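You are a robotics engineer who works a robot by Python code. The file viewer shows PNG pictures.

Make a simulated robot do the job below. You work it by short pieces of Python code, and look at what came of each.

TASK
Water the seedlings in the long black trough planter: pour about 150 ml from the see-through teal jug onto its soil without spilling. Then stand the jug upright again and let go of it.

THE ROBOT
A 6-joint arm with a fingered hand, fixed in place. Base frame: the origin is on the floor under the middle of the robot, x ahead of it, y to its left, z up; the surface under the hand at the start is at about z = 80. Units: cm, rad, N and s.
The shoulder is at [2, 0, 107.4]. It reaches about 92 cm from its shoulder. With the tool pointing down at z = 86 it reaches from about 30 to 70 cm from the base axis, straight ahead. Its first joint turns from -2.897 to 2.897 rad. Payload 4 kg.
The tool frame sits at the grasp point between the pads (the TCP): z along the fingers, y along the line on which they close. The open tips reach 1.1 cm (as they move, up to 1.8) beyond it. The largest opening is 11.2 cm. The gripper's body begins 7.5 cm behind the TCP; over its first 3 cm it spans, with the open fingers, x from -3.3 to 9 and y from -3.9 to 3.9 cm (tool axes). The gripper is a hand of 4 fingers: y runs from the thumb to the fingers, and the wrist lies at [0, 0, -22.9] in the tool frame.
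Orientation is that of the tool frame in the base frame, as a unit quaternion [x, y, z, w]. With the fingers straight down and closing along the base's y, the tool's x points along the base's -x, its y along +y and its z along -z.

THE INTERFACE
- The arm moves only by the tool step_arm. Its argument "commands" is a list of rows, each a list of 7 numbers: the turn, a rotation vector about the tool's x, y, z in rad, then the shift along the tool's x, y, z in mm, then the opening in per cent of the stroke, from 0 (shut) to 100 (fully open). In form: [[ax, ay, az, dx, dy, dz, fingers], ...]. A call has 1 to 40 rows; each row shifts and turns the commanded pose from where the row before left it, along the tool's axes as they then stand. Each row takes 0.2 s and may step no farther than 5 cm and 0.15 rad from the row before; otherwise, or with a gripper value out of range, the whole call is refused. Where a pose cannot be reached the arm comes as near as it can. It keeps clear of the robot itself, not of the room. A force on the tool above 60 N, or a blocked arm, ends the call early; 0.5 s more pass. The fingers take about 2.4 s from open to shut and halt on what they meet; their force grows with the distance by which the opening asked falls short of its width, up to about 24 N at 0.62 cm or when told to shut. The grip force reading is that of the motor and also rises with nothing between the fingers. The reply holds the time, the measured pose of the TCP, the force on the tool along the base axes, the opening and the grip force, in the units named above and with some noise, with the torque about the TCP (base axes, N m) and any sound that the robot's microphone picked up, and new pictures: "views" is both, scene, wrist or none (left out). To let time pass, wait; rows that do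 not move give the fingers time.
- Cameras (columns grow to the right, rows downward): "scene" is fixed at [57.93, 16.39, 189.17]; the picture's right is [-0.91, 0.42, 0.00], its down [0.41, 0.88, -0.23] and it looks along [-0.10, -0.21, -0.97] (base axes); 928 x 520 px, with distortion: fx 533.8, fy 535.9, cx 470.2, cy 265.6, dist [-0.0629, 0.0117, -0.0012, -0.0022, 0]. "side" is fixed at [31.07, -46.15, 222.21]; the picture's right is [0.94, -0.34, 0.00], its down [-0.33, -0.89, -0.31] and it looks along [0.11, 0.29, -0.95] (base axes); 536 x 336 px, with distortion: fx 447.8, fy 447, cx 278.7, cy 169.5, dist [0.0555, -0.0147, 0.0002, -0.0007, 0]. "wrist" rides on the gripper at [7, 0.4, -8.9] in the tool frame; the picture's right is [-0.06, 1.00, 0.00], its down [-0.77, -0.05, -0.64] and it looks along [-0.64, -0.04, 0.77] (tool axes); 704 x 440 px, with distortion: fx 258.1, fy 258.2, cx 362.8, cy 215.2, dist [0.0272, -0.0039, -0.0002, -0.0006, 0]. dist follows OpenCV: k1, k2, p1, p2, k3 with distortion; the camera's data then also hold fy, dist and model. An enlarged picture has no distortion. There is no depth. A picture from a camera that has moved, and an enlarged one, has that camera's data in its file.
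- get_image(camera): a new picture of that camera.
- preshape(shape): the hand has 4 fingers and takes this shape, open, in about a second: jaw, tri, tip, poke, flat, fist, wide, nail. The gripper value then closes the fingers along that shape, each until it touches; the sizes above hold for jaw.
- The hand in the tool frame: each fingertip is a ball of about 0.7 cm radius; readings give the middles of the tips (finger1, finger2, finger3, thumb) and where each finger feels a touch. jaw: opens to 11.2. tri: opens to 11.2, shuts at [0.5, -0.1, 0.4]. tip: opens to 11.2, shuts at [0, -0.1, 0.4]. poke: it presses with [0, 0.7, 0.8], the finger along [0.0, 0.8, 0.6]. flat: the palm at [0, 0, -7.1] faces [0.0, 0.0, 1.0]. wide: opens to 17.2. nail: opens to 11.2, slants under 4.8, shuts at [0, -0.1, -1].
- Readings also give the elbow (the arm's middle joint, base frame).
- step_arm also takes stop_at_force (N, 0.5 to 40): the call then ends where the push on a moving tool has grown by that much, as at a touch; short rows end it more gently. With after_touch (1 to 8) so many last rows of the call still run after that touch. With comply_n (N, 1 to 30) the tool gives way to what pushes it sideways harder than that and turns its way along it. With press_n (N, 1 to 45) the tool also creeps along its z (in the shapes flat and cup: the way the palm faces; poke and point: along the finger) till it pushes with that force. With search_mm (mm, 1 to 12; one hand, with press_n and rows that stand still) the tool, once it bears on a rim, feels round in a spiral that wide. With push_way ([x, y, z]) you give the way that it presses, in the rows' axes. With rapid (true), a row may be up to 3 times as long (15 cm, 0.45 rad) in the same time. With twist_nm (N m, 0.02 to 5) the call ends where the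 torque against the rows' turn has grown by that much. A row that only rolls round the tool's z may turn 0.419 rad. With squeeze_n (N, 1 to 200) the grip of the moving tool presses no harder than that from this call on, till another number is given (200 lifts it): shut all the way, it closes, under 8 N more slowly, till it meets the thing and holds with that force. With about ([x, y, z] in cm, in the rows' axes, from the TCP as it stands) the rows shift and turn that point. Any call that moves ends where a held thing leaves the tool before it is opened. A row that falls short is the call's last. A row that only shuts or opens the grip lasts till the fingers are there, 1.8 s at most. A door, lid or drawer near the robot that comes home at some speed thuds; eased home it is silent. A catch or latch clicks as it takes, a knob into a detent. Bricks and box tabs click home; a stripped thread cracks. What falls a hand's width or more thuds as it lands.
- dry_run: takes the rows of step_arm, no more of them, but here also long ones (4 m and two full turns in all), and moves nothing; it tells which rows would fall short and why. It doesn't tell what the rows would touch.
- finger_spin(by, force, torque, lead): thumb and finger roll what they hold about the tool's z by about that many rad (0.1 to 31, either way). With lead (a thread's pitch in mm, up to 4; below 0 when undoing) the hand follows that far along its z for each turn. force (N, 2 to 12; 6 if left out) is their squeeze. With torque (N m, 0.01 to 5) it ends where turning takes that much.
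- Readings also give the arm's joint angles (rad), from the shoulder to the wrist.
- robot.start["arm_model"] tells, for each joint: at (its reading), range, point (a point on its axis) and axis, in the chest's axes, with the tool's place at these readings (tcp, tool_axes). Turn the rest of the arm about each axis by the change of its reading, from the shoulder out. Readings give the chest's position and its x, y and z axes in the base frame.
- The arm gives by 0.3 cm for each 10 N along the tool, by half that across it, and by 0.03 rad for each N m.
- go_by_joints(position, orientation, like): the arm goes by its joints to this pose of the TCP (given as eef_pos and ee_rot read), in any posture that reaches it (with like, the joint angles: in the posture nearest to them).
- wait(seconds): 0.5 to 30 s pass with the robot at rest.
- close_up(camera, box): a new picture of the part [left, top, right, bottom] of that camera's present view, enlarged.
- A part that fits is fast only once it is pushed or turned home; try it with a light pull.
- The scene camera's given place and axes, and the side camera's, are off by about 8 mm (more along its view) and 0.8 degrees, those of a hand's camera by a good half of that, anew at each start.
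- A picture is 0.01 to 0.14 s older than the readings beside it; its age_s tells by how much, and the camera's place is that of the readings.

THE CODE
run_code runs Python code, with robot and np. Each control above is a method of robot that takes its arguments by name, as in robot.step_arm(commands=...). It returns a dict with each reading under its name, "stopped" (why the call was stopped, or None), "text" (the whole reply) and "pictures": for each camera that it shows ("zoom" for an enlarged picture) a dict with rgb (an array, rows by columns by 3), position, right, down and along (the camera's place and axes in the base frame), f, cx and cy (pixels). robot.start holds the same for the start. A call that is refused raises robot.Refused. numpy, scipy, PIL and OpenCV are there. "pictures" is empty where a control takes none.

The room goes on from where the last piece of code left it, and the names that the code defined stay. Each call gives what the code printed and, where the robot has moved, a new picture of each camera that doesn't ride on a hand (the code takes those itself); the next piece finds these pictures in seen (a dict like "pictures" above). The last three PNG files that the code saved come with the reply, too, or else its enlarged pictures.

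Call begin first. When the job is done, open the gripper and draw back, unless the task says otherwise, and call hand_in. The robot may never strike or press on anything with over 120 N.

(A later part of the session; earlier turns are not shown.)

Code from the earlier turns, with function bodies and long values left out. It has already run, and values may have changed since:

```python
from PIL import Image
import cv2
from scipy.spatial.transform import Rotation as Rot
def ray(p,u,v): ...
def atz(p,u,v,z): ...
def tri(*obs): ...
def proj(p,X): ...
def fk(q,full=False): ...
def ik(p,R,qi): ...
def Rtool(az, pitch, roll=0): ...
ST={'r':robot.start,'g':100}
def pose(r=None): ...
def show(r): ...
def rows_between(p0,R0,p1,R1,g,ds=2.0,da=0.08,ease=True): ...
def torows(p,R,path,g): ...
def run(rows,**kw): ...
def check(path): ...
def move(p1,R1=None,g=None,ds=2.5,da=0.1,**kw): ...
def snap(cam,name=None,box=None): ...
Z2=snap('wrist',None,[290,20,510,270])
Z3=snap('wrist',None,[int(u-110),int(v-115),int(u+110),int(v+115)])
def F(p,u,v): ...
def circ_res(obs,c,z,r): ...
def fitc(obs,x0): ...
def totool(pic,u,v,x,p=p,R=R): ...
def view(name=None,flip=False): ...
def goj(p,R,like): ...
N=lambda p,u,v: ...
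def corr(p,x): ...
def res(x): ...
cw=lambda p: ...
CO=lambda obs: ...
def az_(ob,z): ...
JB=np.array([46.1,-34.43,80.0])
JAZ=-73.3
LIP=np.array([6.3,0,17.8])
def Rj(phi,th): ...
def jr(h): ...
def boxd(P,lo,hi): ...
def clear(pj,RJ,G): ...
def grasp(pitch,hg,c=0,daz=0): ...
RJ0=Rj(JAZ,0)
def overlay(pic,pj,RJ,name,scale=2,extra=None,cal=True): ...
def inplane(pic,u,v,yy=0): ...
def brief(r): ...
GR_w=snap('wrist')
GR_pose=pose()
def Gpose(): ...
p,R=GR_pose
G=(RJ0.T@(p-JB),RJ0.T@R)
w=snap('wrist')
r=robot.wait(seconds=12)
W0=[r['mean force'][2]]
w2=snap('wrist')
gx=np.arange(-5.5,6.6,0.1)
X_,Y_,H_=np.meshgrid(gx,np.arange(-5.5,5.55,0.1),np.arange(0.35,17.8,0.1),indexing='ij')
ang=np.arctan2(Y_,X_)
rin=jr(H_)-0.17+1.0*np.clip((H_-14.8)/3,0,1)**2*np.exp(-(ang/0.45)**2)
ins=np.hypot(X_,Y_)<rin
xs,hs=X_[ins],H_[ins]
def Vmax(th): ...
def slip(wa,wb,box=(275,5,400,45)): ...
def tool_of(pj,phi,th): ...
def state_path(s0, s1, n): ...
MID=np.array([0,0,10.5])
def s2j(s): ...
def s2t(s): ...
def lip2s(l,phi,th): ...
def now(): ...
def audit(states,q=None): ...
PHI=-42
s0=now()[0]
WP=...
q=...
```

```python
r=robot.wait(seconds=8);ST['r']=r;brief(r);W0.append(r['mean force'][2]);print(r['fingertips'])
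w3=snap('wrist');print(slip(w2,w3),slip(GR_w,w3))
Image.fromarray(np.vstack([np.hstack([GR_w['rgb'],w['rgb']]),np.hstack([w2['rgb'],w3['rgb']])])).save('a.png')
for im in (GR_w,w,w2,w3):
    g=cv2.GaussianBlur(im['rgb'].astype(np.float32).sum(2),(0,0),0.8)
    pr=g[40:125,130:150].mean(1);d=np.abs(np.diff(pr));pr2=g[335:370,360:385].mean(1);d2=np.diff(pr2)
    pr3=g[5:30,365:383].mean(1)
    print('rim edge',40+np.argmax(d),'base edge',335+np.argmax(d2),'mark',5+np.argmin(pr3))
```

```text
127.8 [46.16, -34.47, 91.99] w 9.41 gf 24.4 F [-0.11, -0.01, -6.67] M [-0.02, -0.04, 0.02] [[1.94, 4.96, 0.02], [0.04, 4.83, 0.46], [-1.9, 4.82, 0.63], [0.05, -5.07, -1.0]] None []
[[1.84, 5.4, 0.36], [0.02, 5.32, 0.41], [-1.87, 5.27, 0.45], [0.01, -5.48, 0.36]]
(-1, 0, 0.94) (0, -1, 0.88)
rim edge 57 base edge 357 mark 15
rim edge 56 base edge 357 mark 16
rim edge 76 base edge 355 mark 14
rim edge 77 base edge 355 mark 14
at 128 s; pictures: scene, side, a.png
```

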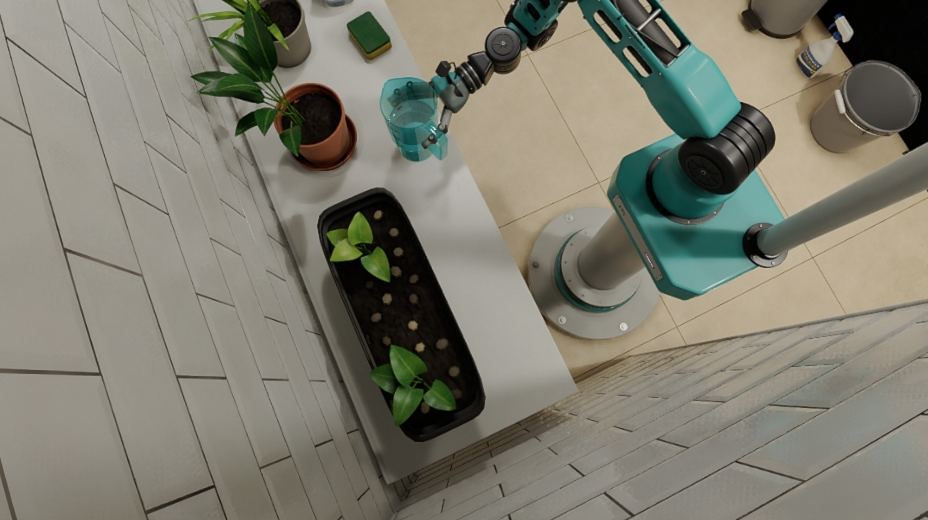

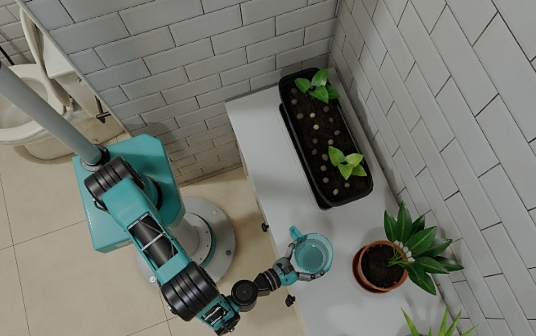

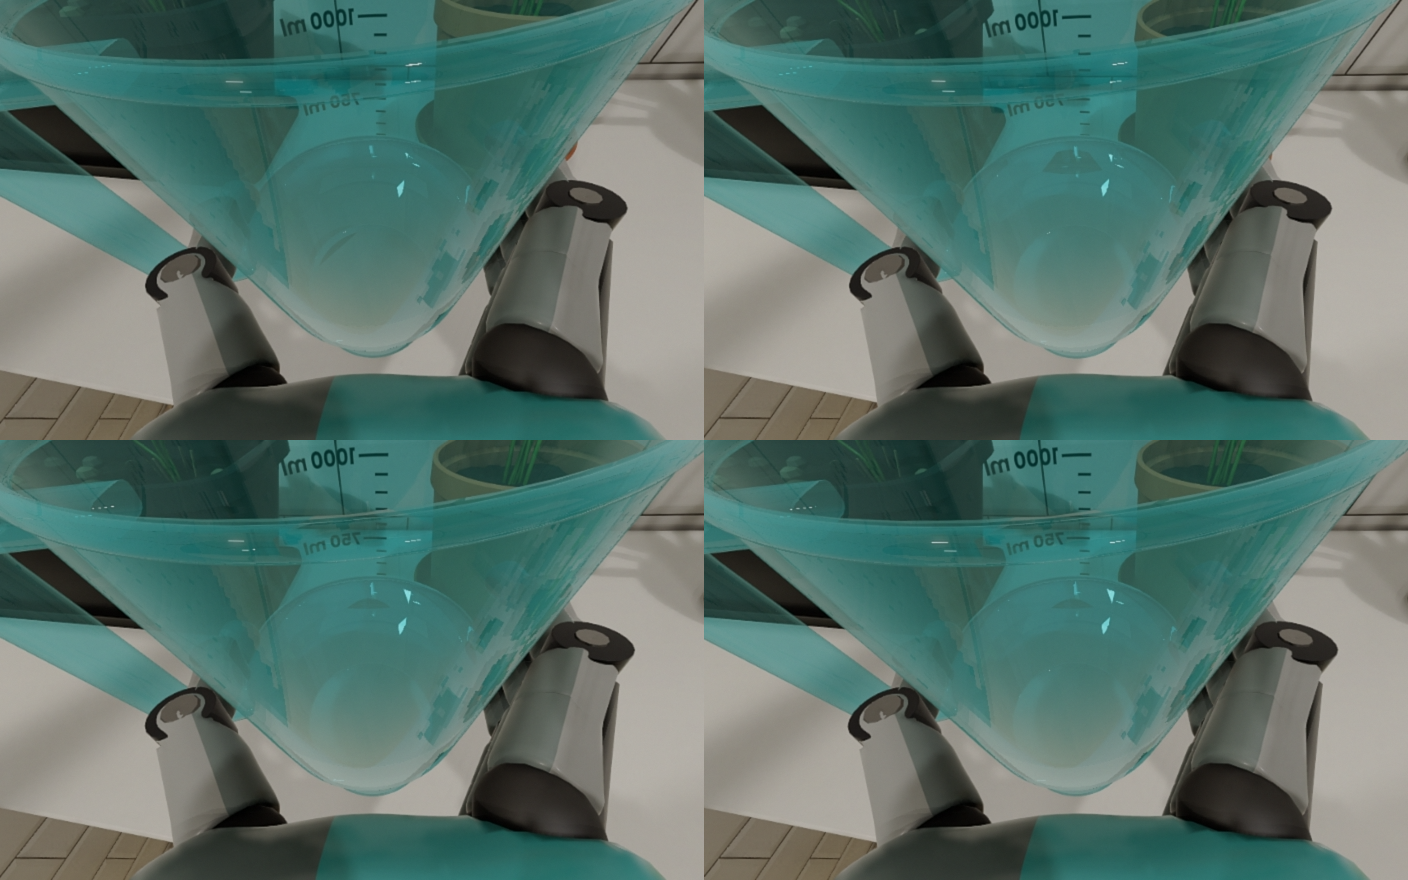

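```python
REF=w3
def gostates(states,extra=0,**kw):
    p,R=pose();rows=torows(p,R,[s2t(s) for s in states],0)+[[0,0,0,0,0,0,0]]*extra
    r=run(rows,**kw);brief(r);return r
s0=now()[0]
WP=[s0,np.array([46,-34.4,100,-73,0]),np.array([46.5,-15,103,-55,0]),np.array([47.8,4,105,PHI,0]),np.array([49,6,104.5,PHI,30])]
q=None
for a_,b_ in zip(WP[:-1],WP[1:]):
    q=audit(state_path(a_,b_,10),q)
gostates(state_path(WP[0],WP[1],12))
gostates(state_path(now()[0],WP[2],20))
w=snap('wrist','a.png');print(slip(REF,w),now())
```

```text
err 0.0 qmin [ 1.221  0.952  0.     1.868 -1.352 -0.139  0.166] qmax [ 1.222  1.144  0.     1.927 -1.337 -0.106  0.293] {'trough': 7.5, 'leafL': 34.5, 'leafL2': 38.8, 'leafR': 15.1, 'leafR2': 20.5, 'counter': 1.7, 'wall': 51.1, 'pot': 5.7}
err 0.0 qmin [ 1.016  0.814  0.     1.94  -1.373 -0.103  0.029] qmax [ 1.218  0.947  0.     2.312 -1.339 -0.053  0.284] {'trough': 3.8, 'leafL': 19.6, 'leafL2': 23.7, 'leafR': 8.5, 'leafR2': 8.9, 'counter': 9.6, 'wall': 32.7, 'pot': 5.9}
err 0.0 qmin [ 0.605  0.742  0.     2.321 -1.397 -0.257 -0.071] qmax [ 1.007  0.811  0.     2.511 -1.374 -0.057  0.022] {'trough': 2.7, 'leafL': 8.2, 'leafL2': 8.2, 'leafR': 8.1, 'leafR2': 8.1, 'counter': 12.6, 'wall': 15.0, 'pot': 12.1}
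err 0.0 qmin [ 0.541  0.727  0.     2.387 -1.394 -0.256 -0.044] qmax [ 0.603  0.741  0.     2.508 -1.337 -0.181  0.601] {'trough': 2.7, 'leafL': 6.8, 'leafL2': 7.0, 'leafR': 12.0, 'leafR2': 10.2, 'counter': 13.4, 'wall': 12.4, 'pot': 26.4}
130.6 [46.2, -34.38, 99.84] w 9.41 gf 24.4 F None M [-0.01, -0.02, 0.0] [[1.85, 4.99, -0.02], [0.03, 4.95, 0.37], [-1.85, 4.84, 0.59], [-0.02, -5.15, -0.81]] None []
134.8 [46.5, -14.89, 103.18] w 9.41 gf 24.7 F None M [0.01, -0.03, 0.02] [[1.86, 4.95, 0.02], [-0.02, 4.88, 0.35], [-1.88, 4.75, 0.6], [0.0, -5.05, -0.91]] None []
(0, 0, 0.85) (array([ 46.43 , -14.934, 103.17 , -54.705,   0.221]), np.float64(-0.3150898458062788))
at 135 s; pictures: scene, side, a.png
```

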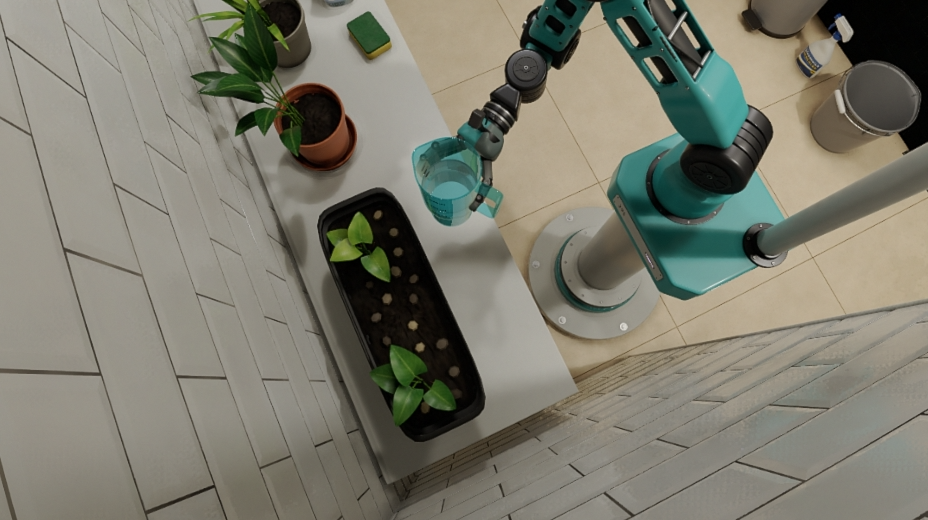

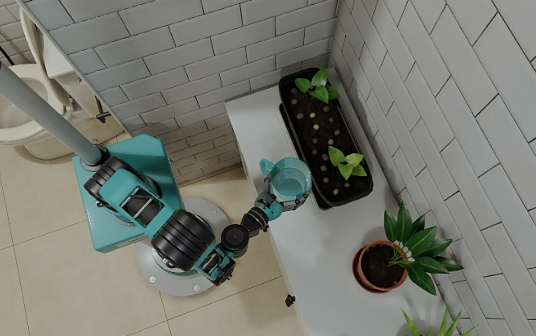

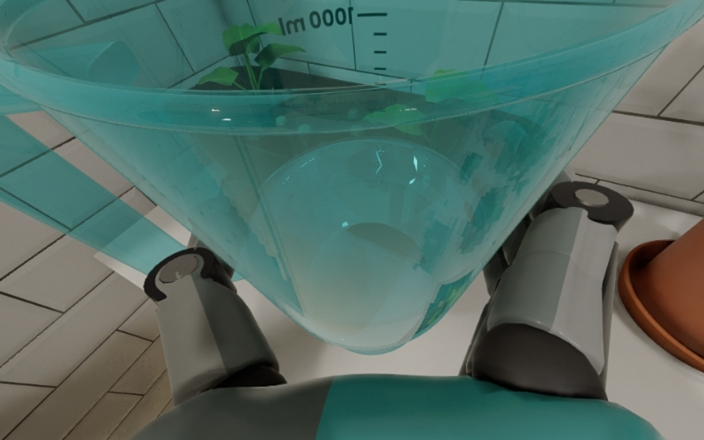

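```python
gostates(state_path(now()[0],WP[3],20))
w=snap('wrist');print(slip(REF,w),now())
gostates(state_path(now()[0],WP[4],18))
r=robot.wait(seconds=6);ST['r']=r;brief(r);W0.append(r['mean force'][2])
w2=snap('wrist');print(slip(REF,w2),now())
Image.fromarray(np.hstack([w['rgb'],w2['rgb']])).save('a.png')
z=snap('scene','b.png',[340,220,580,420]);z=snap('side','c.png',[210,70,370,200])
```

```text
139.1 [47.81, 4.0, 105.03] w 9.41 gf 23.5 F None M [0.02, -0.03, 0.02] [[1.94, 5.08, 0.0], [-0.03, 4.97, 0.35], [-1.9, 4.85, 0.56], [0.08, -5.14, -0.97]] None []
(-1, 0, 0.71) (array([ 47.752,   3.942, 105.02 , -42.544,  -0.393]), np.float64(0.2684075623445012))
142.9 [49.16, 6.09, 104.61] w 9.41 gf 24.2 F None M [-0.05, -0.07, 0.01] [[1.89, 4.98, 0.01], [-0.06, 4.95, 0.36], [-1.83, 4.82, 0.63], [-0.02, -5.06, -0.92]] None []
148.9 [49.19, 6.11, 104.6] w 9.41 gf 24.2 F [0.08, -0.08, -6.69] M [-0.06, -0.11, 0.02] [[1.88, 5.03, -0.09], [-0.04, 4.89, 0.38], [-1.86, 4.78, 0.56], [0.01, -5.07, -0.85]] None []
(0, 0, 0.78) (array([ 49.129,   6.054, 104.593, -41.907,  30.029]), np.float64(0.05890700641556692))
at 149 s; pictures: scene, side, a.png, b.png, c.png
```

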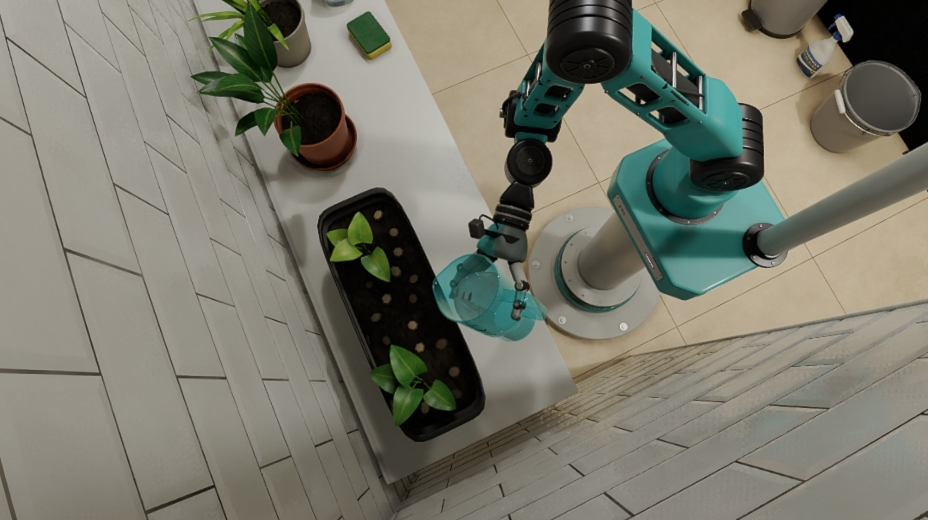

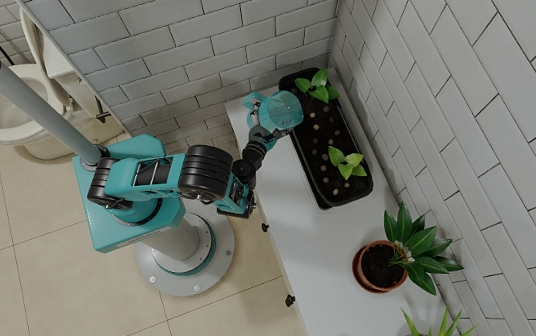

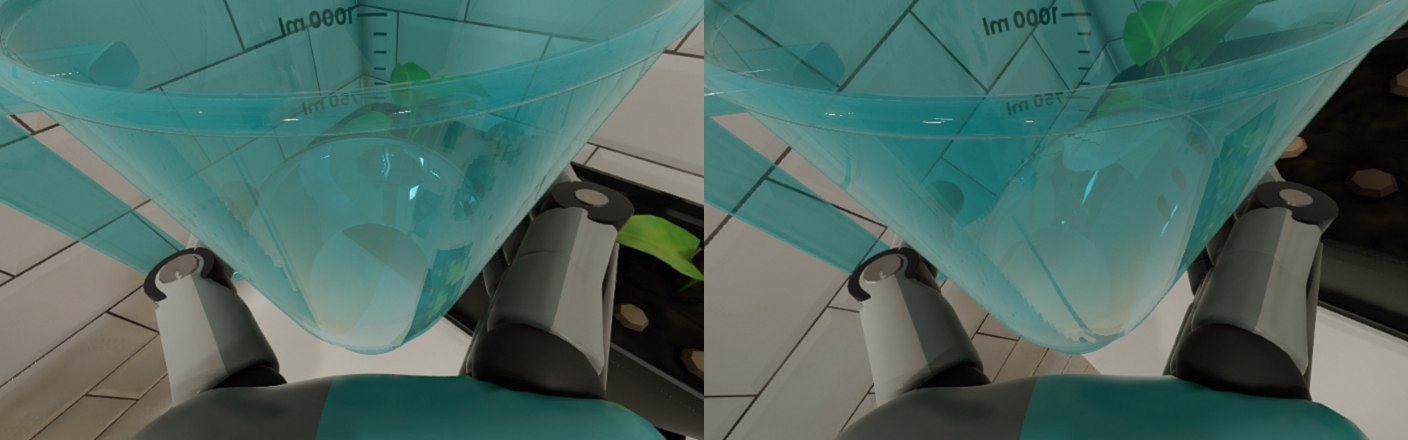

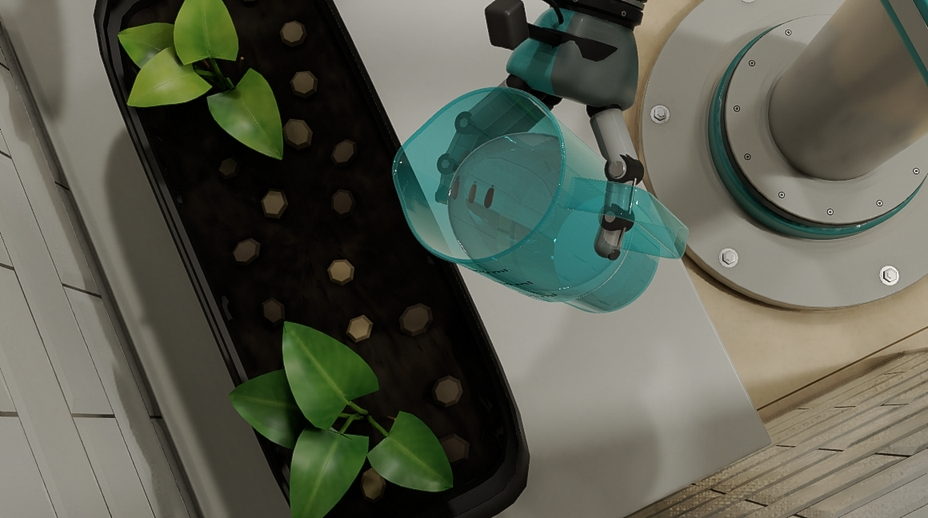

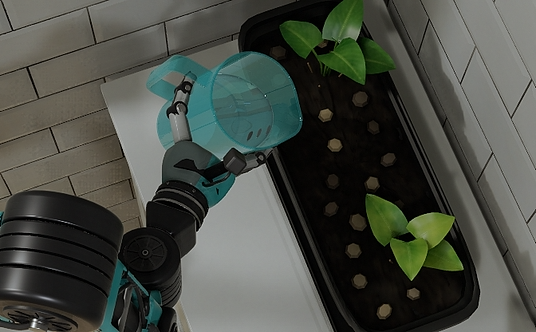

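```python
def pst(th): return lip2s([60.9,0.0,np.interp(th,[40,45,48,51,55,58,64],[106.6,105,104.1,103.4,102.8,102.5,102.3])],PHI,th)
q=audit(state_path(now()[0],pst(45),10));audit([pst(t) for t in range(45,66)],q)
gostates(state_path(now()[0],pst(45),16),extra=4)
s,_=now();pj,RJ=Gpose();print(now(),'lip',pj+RJ@LIP)
w=snap('wrist','a.png');print(slip(REF,w))
SB=[340,220,540,400];DB=[240,75,370,190]
z1=snap('scene','b.png',SB);z2=snap('side','c.png',DB)
```

```text
err 0.0 qmin [ 0.473  0.731  0.     2.149 -1.334 -0.179  0.624] qmax [ 0.536  0.782  0.     2.375 -1.313 -0.144  1.056] {'trough': 2.0, 'leafL': 2.0, 'leafL2': 3.2, 'leafR': 10.6, 'leafR2': 8.2, 'counter': 13.5, 'wall': 11.1, 'pot': 22.1}
err 0.0 qmin [ 0.473  0.782  0.     2.069 -1.364 -0.144  1.056] qmax [ 0.488  0.817  0.     2.149 -1.313 -0.06   1.435] {'trough': 2.0, 'leafL': 1.0, 'leafL2': 3.1, 'leafR': 9.1, 'leafR2': 7.5, 'counter': 13.9, 'wall': 10.2, 'pot': 20.4}
152.9 [53.61, 6.62, 104.1] w 9.31 gf 24.3 F [0.18, -0.13, -6.6] M [-0.12, -0.14, 0.01] [[1.9, 5.14, -0.07], [-0.03, 4.97, 0.39], [-1.89, 5.0, 0.49], [0.03, -4.91, -0.77]] None []
(array([ 53.548,   6.565, 104.096, -42.044,  44.83 ]), np.float64(-0.40947768396955614)) lip [ 60.723   0.165 104.831]
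(3, 0, 0.86)
at 153 s; pictures: scene, side, a.png, b.png, c.png
```

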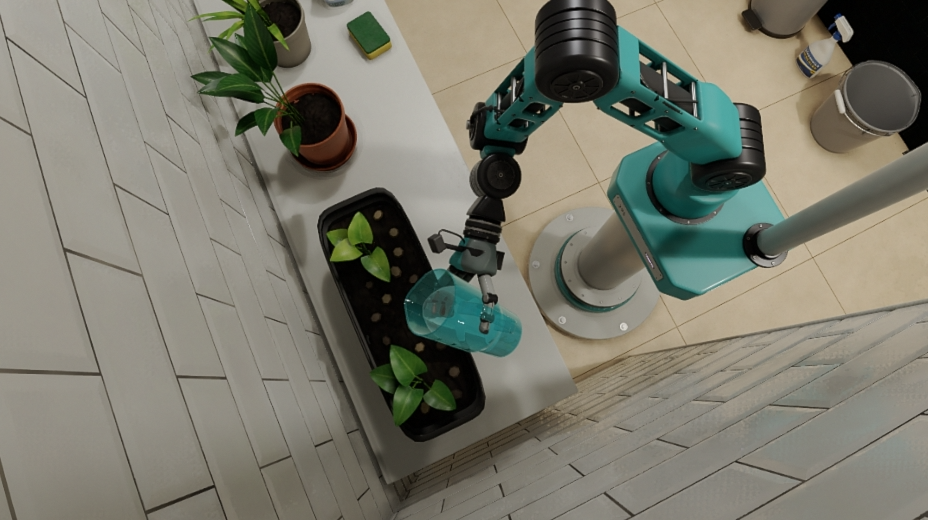

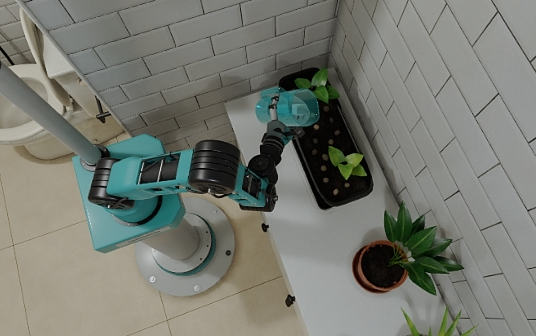

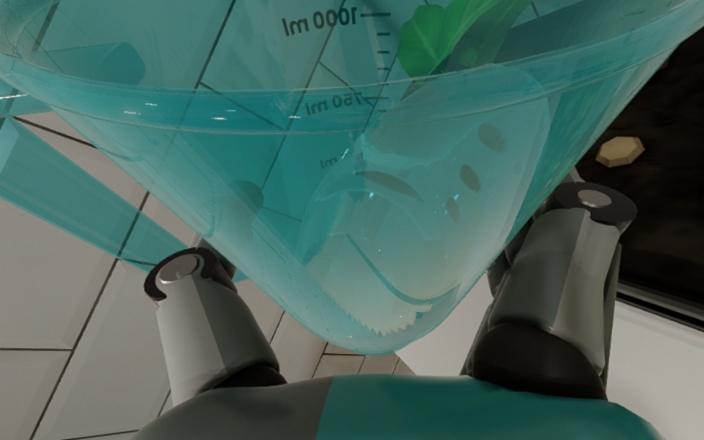

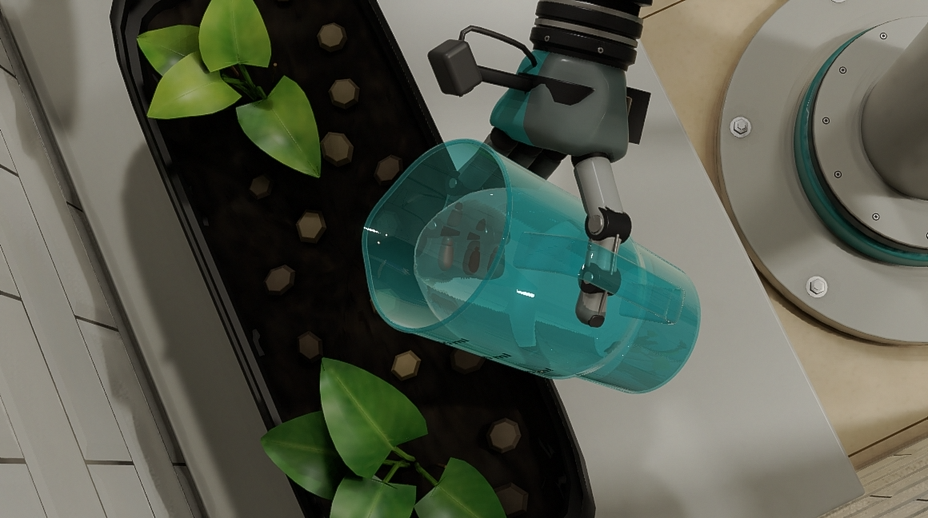

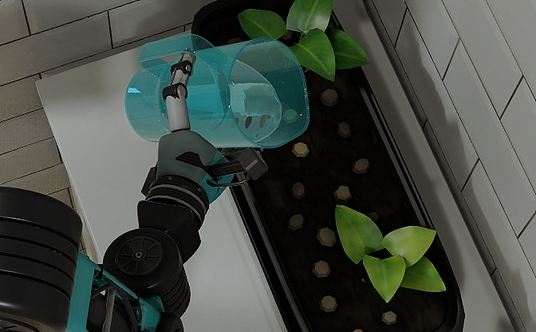

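```python
r=robot.wait(seconds=6);ST['r']=r;brief(r);W0.append(r['mean force'][2]);print(W0)
WREF=-6.68
def tilt(t0,t1,rate,extra=0,**kw):
    n=max(1,int(np.ceil(abs(t1-t0)/(rate*0.2))))
    return gostates([pst(t) for t in np.linspace(t0,t1,n+1)[1:]],extra=extra,**kw)
tilt(45,55,3,extra=3)
z1=snap('scene','a.png',SB);z2=snap('side','b.png',DB);print(now())
r=robot.wait(seconds=1);ST['r']=r;brief(r)
z3=snap('scene',None,SB)
tilt(55,47,8)
r=robot.wait(seconds=7);ST['r']=r;brief(r);print('poured ml',(r['mean force'][2]-WREF)/9.81*1000)
z4=snap('scene',None,SB);Image.fromarray(np.vstack([z3['rgb'],z4['rgb']])).save('c.png')
```

```text
158.9 [53.61, 6.62, 104.1] w 9.31 gf 23.9 F [-0.01, -0.01, -6.61] M [-0.09, -0.13, 0.02] [[1.95, 5.07, -0.02], [-0.01, 4.98, 0.45], [-1.86, 5.0, 0.48], [-0.03, -4.85, -0.79]] None []
[-6.68, -6.67, -6.69, -6.61]
163.0 [54.02, 6.31, 103.77] w 9.2 gf 23.8 F [0.15, 0.22, -6.84] M [-0.06, -0.15, 0.02] [[1.87, 5.21, 0.04], [-0.05, 5.04, 0.32], [-1.91, 5.04, 0.35], [0.03, -4.81, -0.65]] None []
(array([ 53.957,   6.256, 103.768, -42.173,  55.335]), np.float64(-0.25076799101852665))
165.2 [54.02, 6.31, 103.77] w 9.2 gf 24.5 F [-0.02, -0.14, -6.69] M [-0.09, -0.1, 0.01] [[1.93, 5.24, -0.04], [-0.04, 5.12, 0.41], [-1.98, 4.96, 0.37], [-0.03, -4.78, -0.59]] None []
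167.1 [53.73, 6.63, 104.09] w 9.19 gf 23.7 F None M [-0.09, -0.16, 0.0] [[1.91, 5.19, -0.04], [0.01, 5.11, 0.43], [-1.91, 5.04, 0.34], [-0.04, -4.78, -0.61]] None []
174.2 [53.74, 6.65, 104.07] w 9.19 gf 23.8 F [0.09, 0.05, -6.51] M [-0.11, -0.08, 0.01] [[1.86, 5.29, 0.02], [-0.05, 5.15, 0.4], [-1.87, 5.07, 0.38], [-0.01, -4.77, -0.62]] None []
poured ml 17.329255861365947
at 174 s; pictures: scene, side, a.png, b.png, c.png
```

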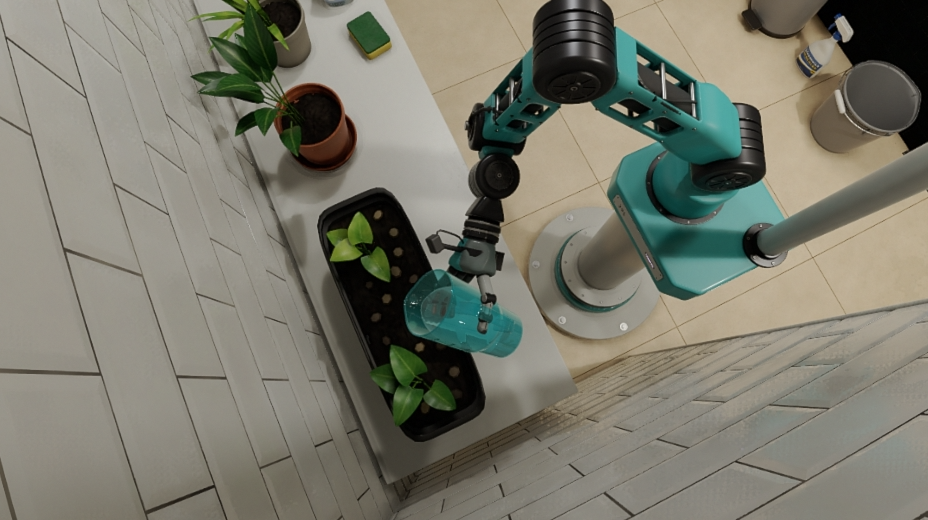

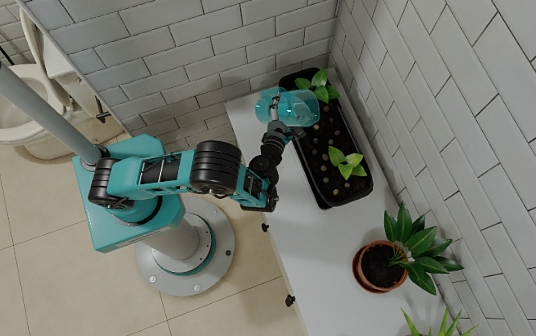

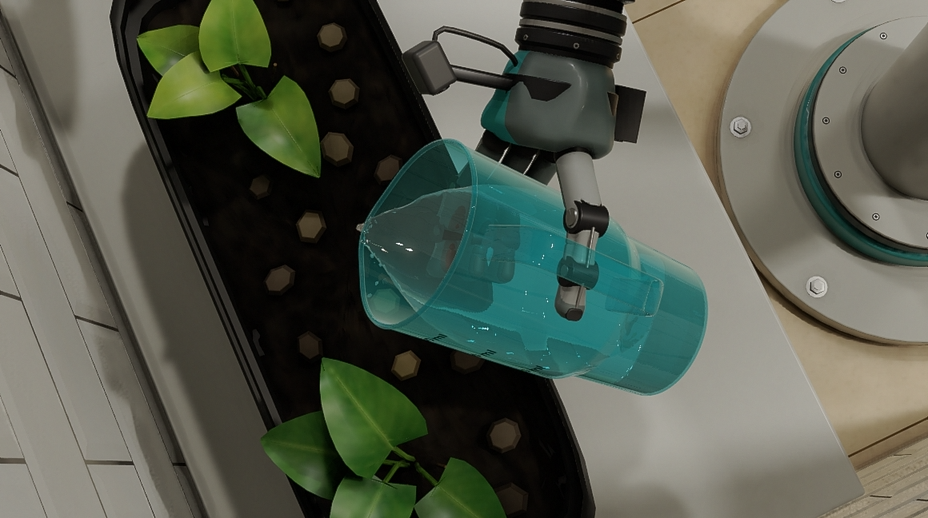

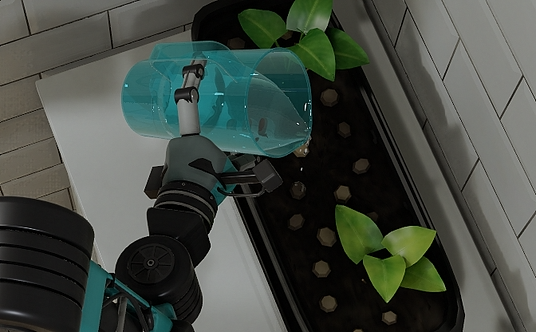

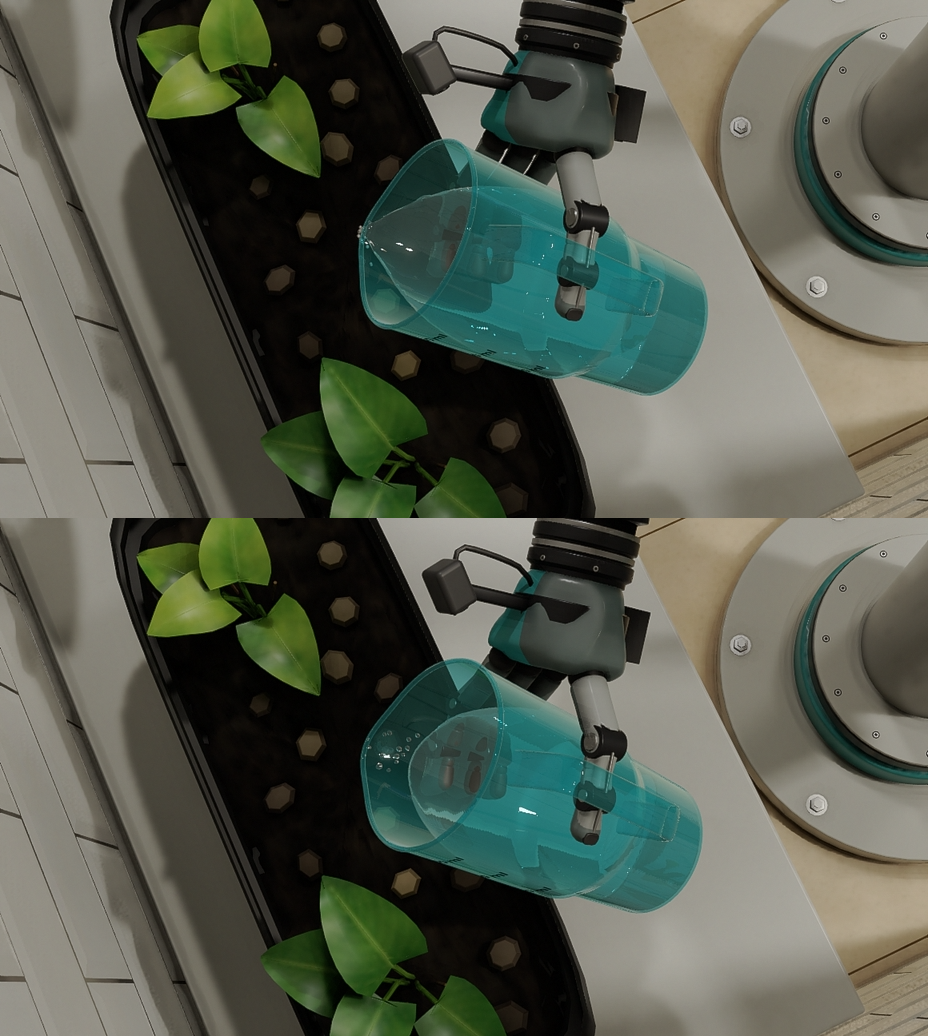

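```python
WREF=-6.67
def ml(r): return round((r['mean force'][2]-WREF)/9.81*1000)
tilt(47,54,6);tilt(54,59.5,2.5,extra=1)
z1=snap('scene','a.png',SB);z2=snap('side','b.png',DB);print(now())
for i in range(3):
    r=robot.wait(seconds=0.8);ST['r']=r;print(r['clock'],ml(r))
    if ml(r)>125: break
tilt(59.5,50,8)
r=robot.wait(seconds=7);ST['r']=r;brief(r);print('poured ml',ml(r))
z4=snap('scene','c.png',SB);w=snap('wrist');print(slip(REF,w))
```

```text
176.0 [53.98, 6.37, 103.73] w 9.19 gf 24.0 F None M [-0.1, -0.16, -0.04] [[1.89, 5.17, -0.04], [0.02, 5.13, 0.34], [-1.85, 4.96, 0.44], [0.01, -4.79, -0.57]] None []
178.6 [53.86, 6.43, 104.17] w 9.19 gf 24.0 F None M [-0.11, -0.14, 0.02] [[1.98, 5.16, -0.04], [-0.01, 5.14, 0.45], [-1.88, 5.01, 0.4], [0.06, -4.8, -0.63]] None []
(array([ 53.797,   6.376, 104.168, -41.972,  59.537]), np.float64(0.01671639369671726))
180.6 90
181.6 39
182.6 92
184.2 [53.72, 6.5, 103.88] w 9.19 gf 23.7 F None M [-0.07, -0.14, -0.01] [[1.95, 5.24, 0.06], [0.05, 5.1, 0.41], [-2.0, 5.05, 0.41], [-0.02, -4.71, -0.63]] None []
191.4 [53.71, 6.51, 103.85] w 9.19 gf 24.7 F [0.09, 0.1, -5.83] M [-0.11, -0.13, 0.0] [[1.88, 5.24, -0.04], [-0.01, 5.14, 0.37], [-1.87, 5.02, 0.44], [0.02, -4.78, -0.53]] None []
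poured ml 86
(5, 1, 0.83)
at 191 s; pictures: scene, side, a.png, b.png, c.png
```

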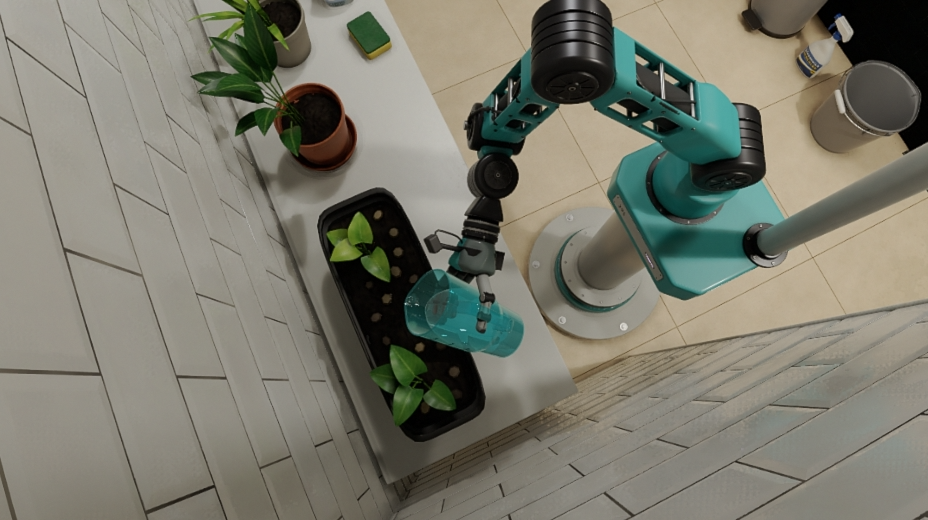

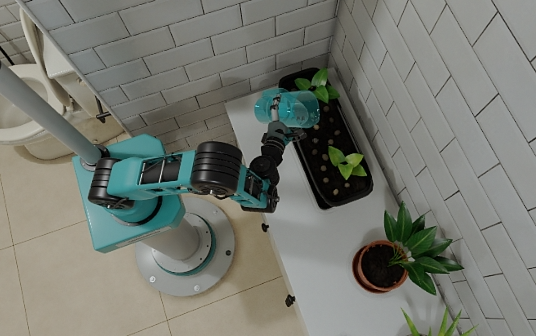

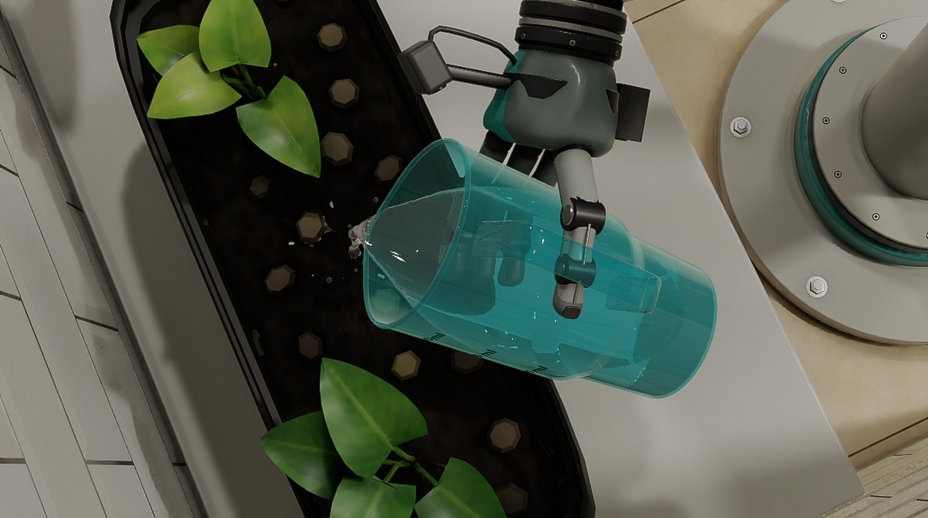

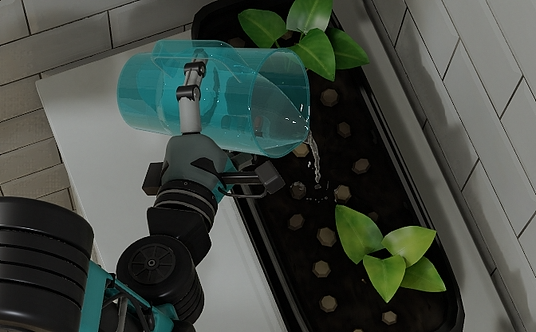

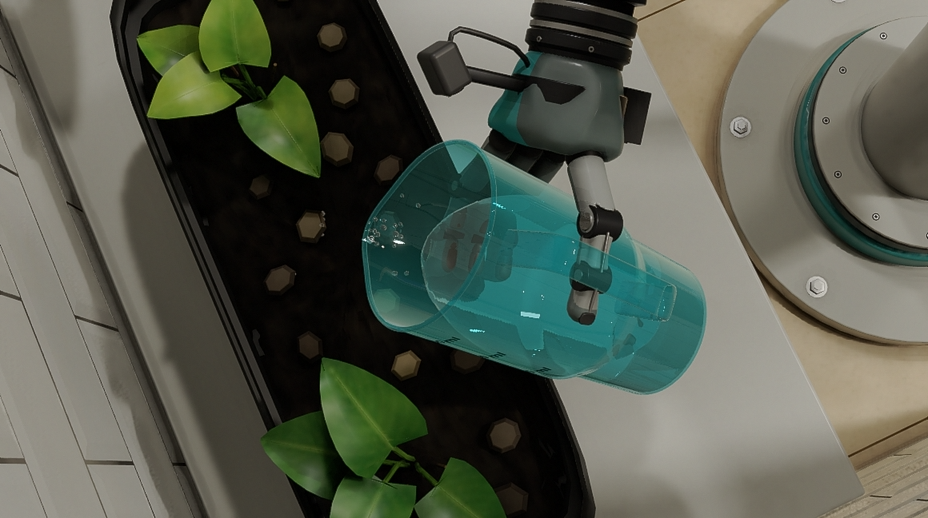

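```python
tilt(50,58,6);tilt(58,62,2.2,extra=1)
z1=snap('scene','a.png',SB);z2=snap('side','b.png',DB);print(now())
for i in range(3):
    r=robot.wait(seconds=0.8);ST['r']=r;print(r['clock'],ml(r))
tilt(62,52,8)
r=robot.wait(seconds=10);ST['r']=r;brief(r);print('poured ml',ml(r))
w=snap('wrist','c.png');print(slip(REF,w))
```

```text
193.3 [53.94, 6.36, 104.04] w 9.19 gf 23.8 F None M [-0.11, -0.12, -0.01] [[1.89, 5.26, -0.04], [0.04, 5.11, 0.39], [-1.93, 4.98, 0.37], [-0.03, -4.76, -0.62]] None []
195.8 [54.06, 6.46, 104.34] w 9.19 gf 24.6 F None M [-0.12, -0.13, -0.03] [[1.95, 5.24, 0.03], [-0.02, 5.07, 0.39], [-1.87, 5.1, 0.36], [-0.01, -4.89, -0.62]] None []
(array([ 53.997,   6.406, 104.339, -42.095,  62.169]), np.float64(-0.19117577351484566))
197.8 128
198.8 162
199.8 139
201.7 [53.89, 6.47, 103.91] w 9.19 gf 24.4 F None M [-0.09, -0.15, -0.01] [[1.93, 5.22, 0.0], [0.02, 5.13, 0.42], [-1.87, 4.99, 0.41], [0.0, -4.96, -0.58]] None []
211.9 [53.89, 6.48, 103.89] w 9.19 gf 23.7 F [0.07, 0.0, -5.12] M [-0.09, -0.14, -0.03] [[1.92, 5.16, 0.01], [0.04, 5.16, 0.44], [-1.96, 4.98, 0.4], [0.07, -4.99, -0.58]] None []
poured ml 158
(5, 1, 0.85)
at 212 s; pictures: scene, side, a.png, b.png, c.png
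```

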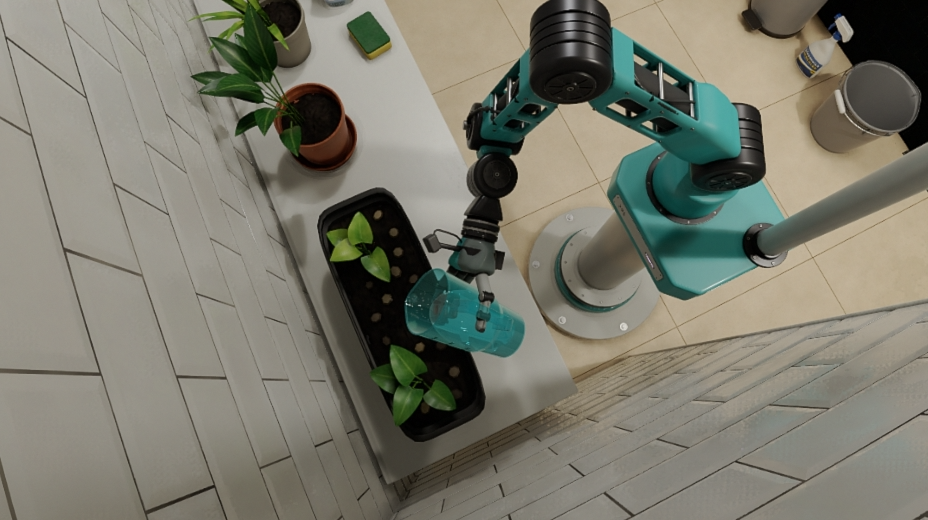

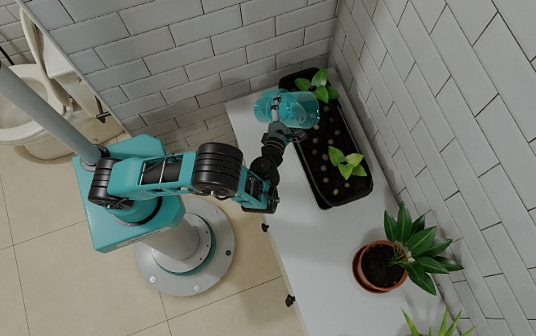

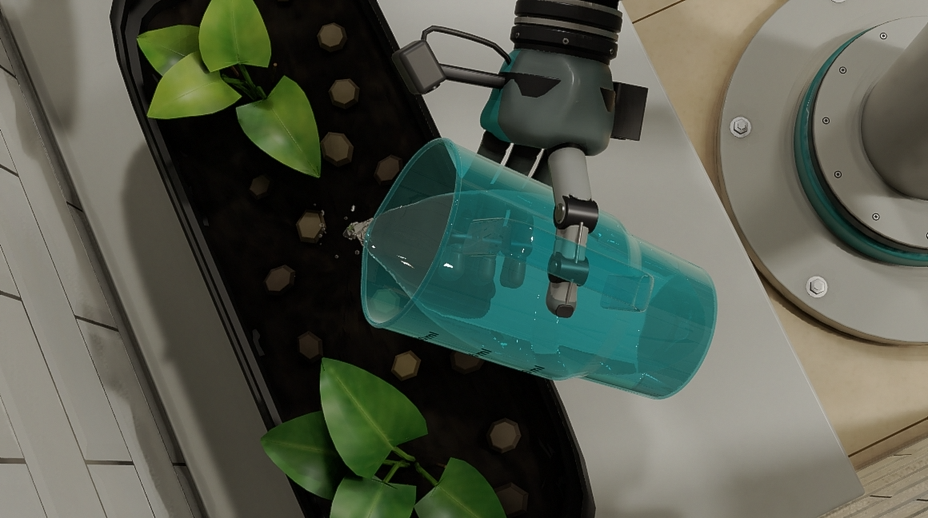

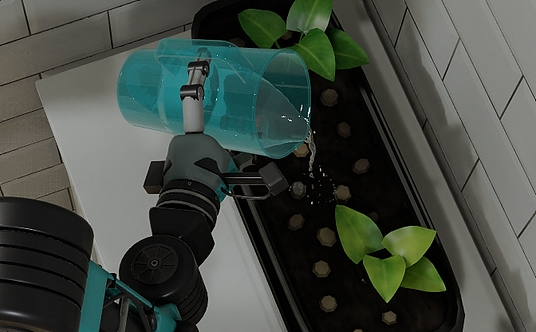

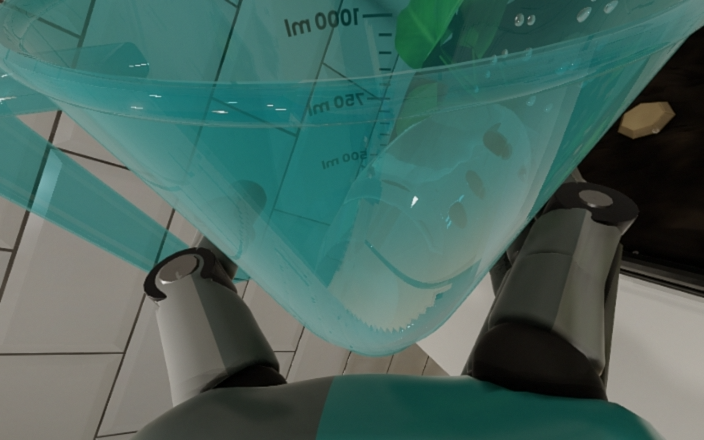

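```python
tilt(52,45,6)
gostates(state_path(pst(45),WP[4],14))
gostates(state_path(now()[0],WP[3],16))
r=robot.wait(seconds=6);ST['r']=r;brief(r);print('poured',ml(r))
gostates(state_path(now()[0],WP[2],20))
gostates(state_path(now()[0],WP[1],20))
gostates(state_path(now()[0],np.array([46.1,-34.43,92.3,JAZ,0]),14))
r=robot.wait(seconds=8);ST['r']=r;brief(r);print('poured',ml(r),now())
w=snap('wrist');print(slip(REF,w));overlay(w,*Gpose(),'a.png',scale=1.5)
z=snap('scene','b.png',[300,180,580,450])
```

```text
213.4 [53.8, 6.46, 104.19] w 9.19 gf 24.3 F None M [-0.11, -0.12, 0.0] [[1.88, 5.21, 0.1], [-0.01, 5.04, 0.31], [-1.91, 5.02, 0.38], [-0.07, -4.92, -0.63]] None []
216.5 [48.91, 6.06, 104.53] w 9.18 gf 23.7 F None M [-0.07, -0.1, -0.02] [[1.94, 5.19, -0.02], [-0.02, 5.05, 0.4], [-1.95, 5.02, 0.39], [-0.02, -4.92, -0.59]] None []
220.1 [47.93, 4.05, 105.01] w 9.19 gf 23.5 F None M [0.01, -0.05, 0.02] [[1.92, 5.07, -0.01], [-0.05, 5.11, 0.38], [-1.93, 5.0, 0.41], [-0.04, -4.95, -0.59]] None []
226.1 [47.92, 4.06, 105.0] w 9.18 gf 24.4 F [-0.06, 0.12, -5.14] M [0.0, -0.03, 0.01] [[1.95, 5.05, 0.02], [0.04, 5.14, 0.41], [-1.91, 4.98, 0.39], [0.02, -4.88, -0.66]] None []
poured 156
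230.4 [46.49, -14.9, 103.04] w 9.18 gf 24.0 F None M [0.04, -0.03, 0.0] [[1.93, 5.06, 0.06], [0.05, 5.15, 0.41], [-1.98, 4.98, 0.36], [0.04, -4.86, -0.65]] None []
234.6 [46.12, -34.54, 99.99] w 9.18 gf 23.8 F None M [-0.01, -0.03, -0.01] [[1.9, 5.1, 0.02], [0.03, 5.16, 0.44], [-1.84, 5.0, 0.32], [0.05, -4.88, -0.6]] None []
237.9 [46.15, -34.37, 92.21] w 9.09 gf 24.0 F None M [-0.02, 0.01, 0.0] [[1.87, 5.08, 0.03], [-0.04, 5.07, 0.38], [-1.87, 4.97, 0.39], [-0.04, -4.9, -0.62]] None []
245.9 [46.15, -34.37, 92.21] w 9.08 gf 24.2 F [0.02, 0.03, -5.22] M [0.0, -0.02, 0.01] [[1.86, 5.1, 0.0], [-0.03, 5.04, 0.36], [-1.94, 4.98, 0.4], [0.05, -4.99, -0.65]] None []
poured 148 (array([ 46.07 , -34.39 ,  92.201, -73.198,  -0.164]), np.float64(-0.3629409282061507))
(4, 1, 0.83)
at 246 s; pictures: scene, side, a.png, b.png
```

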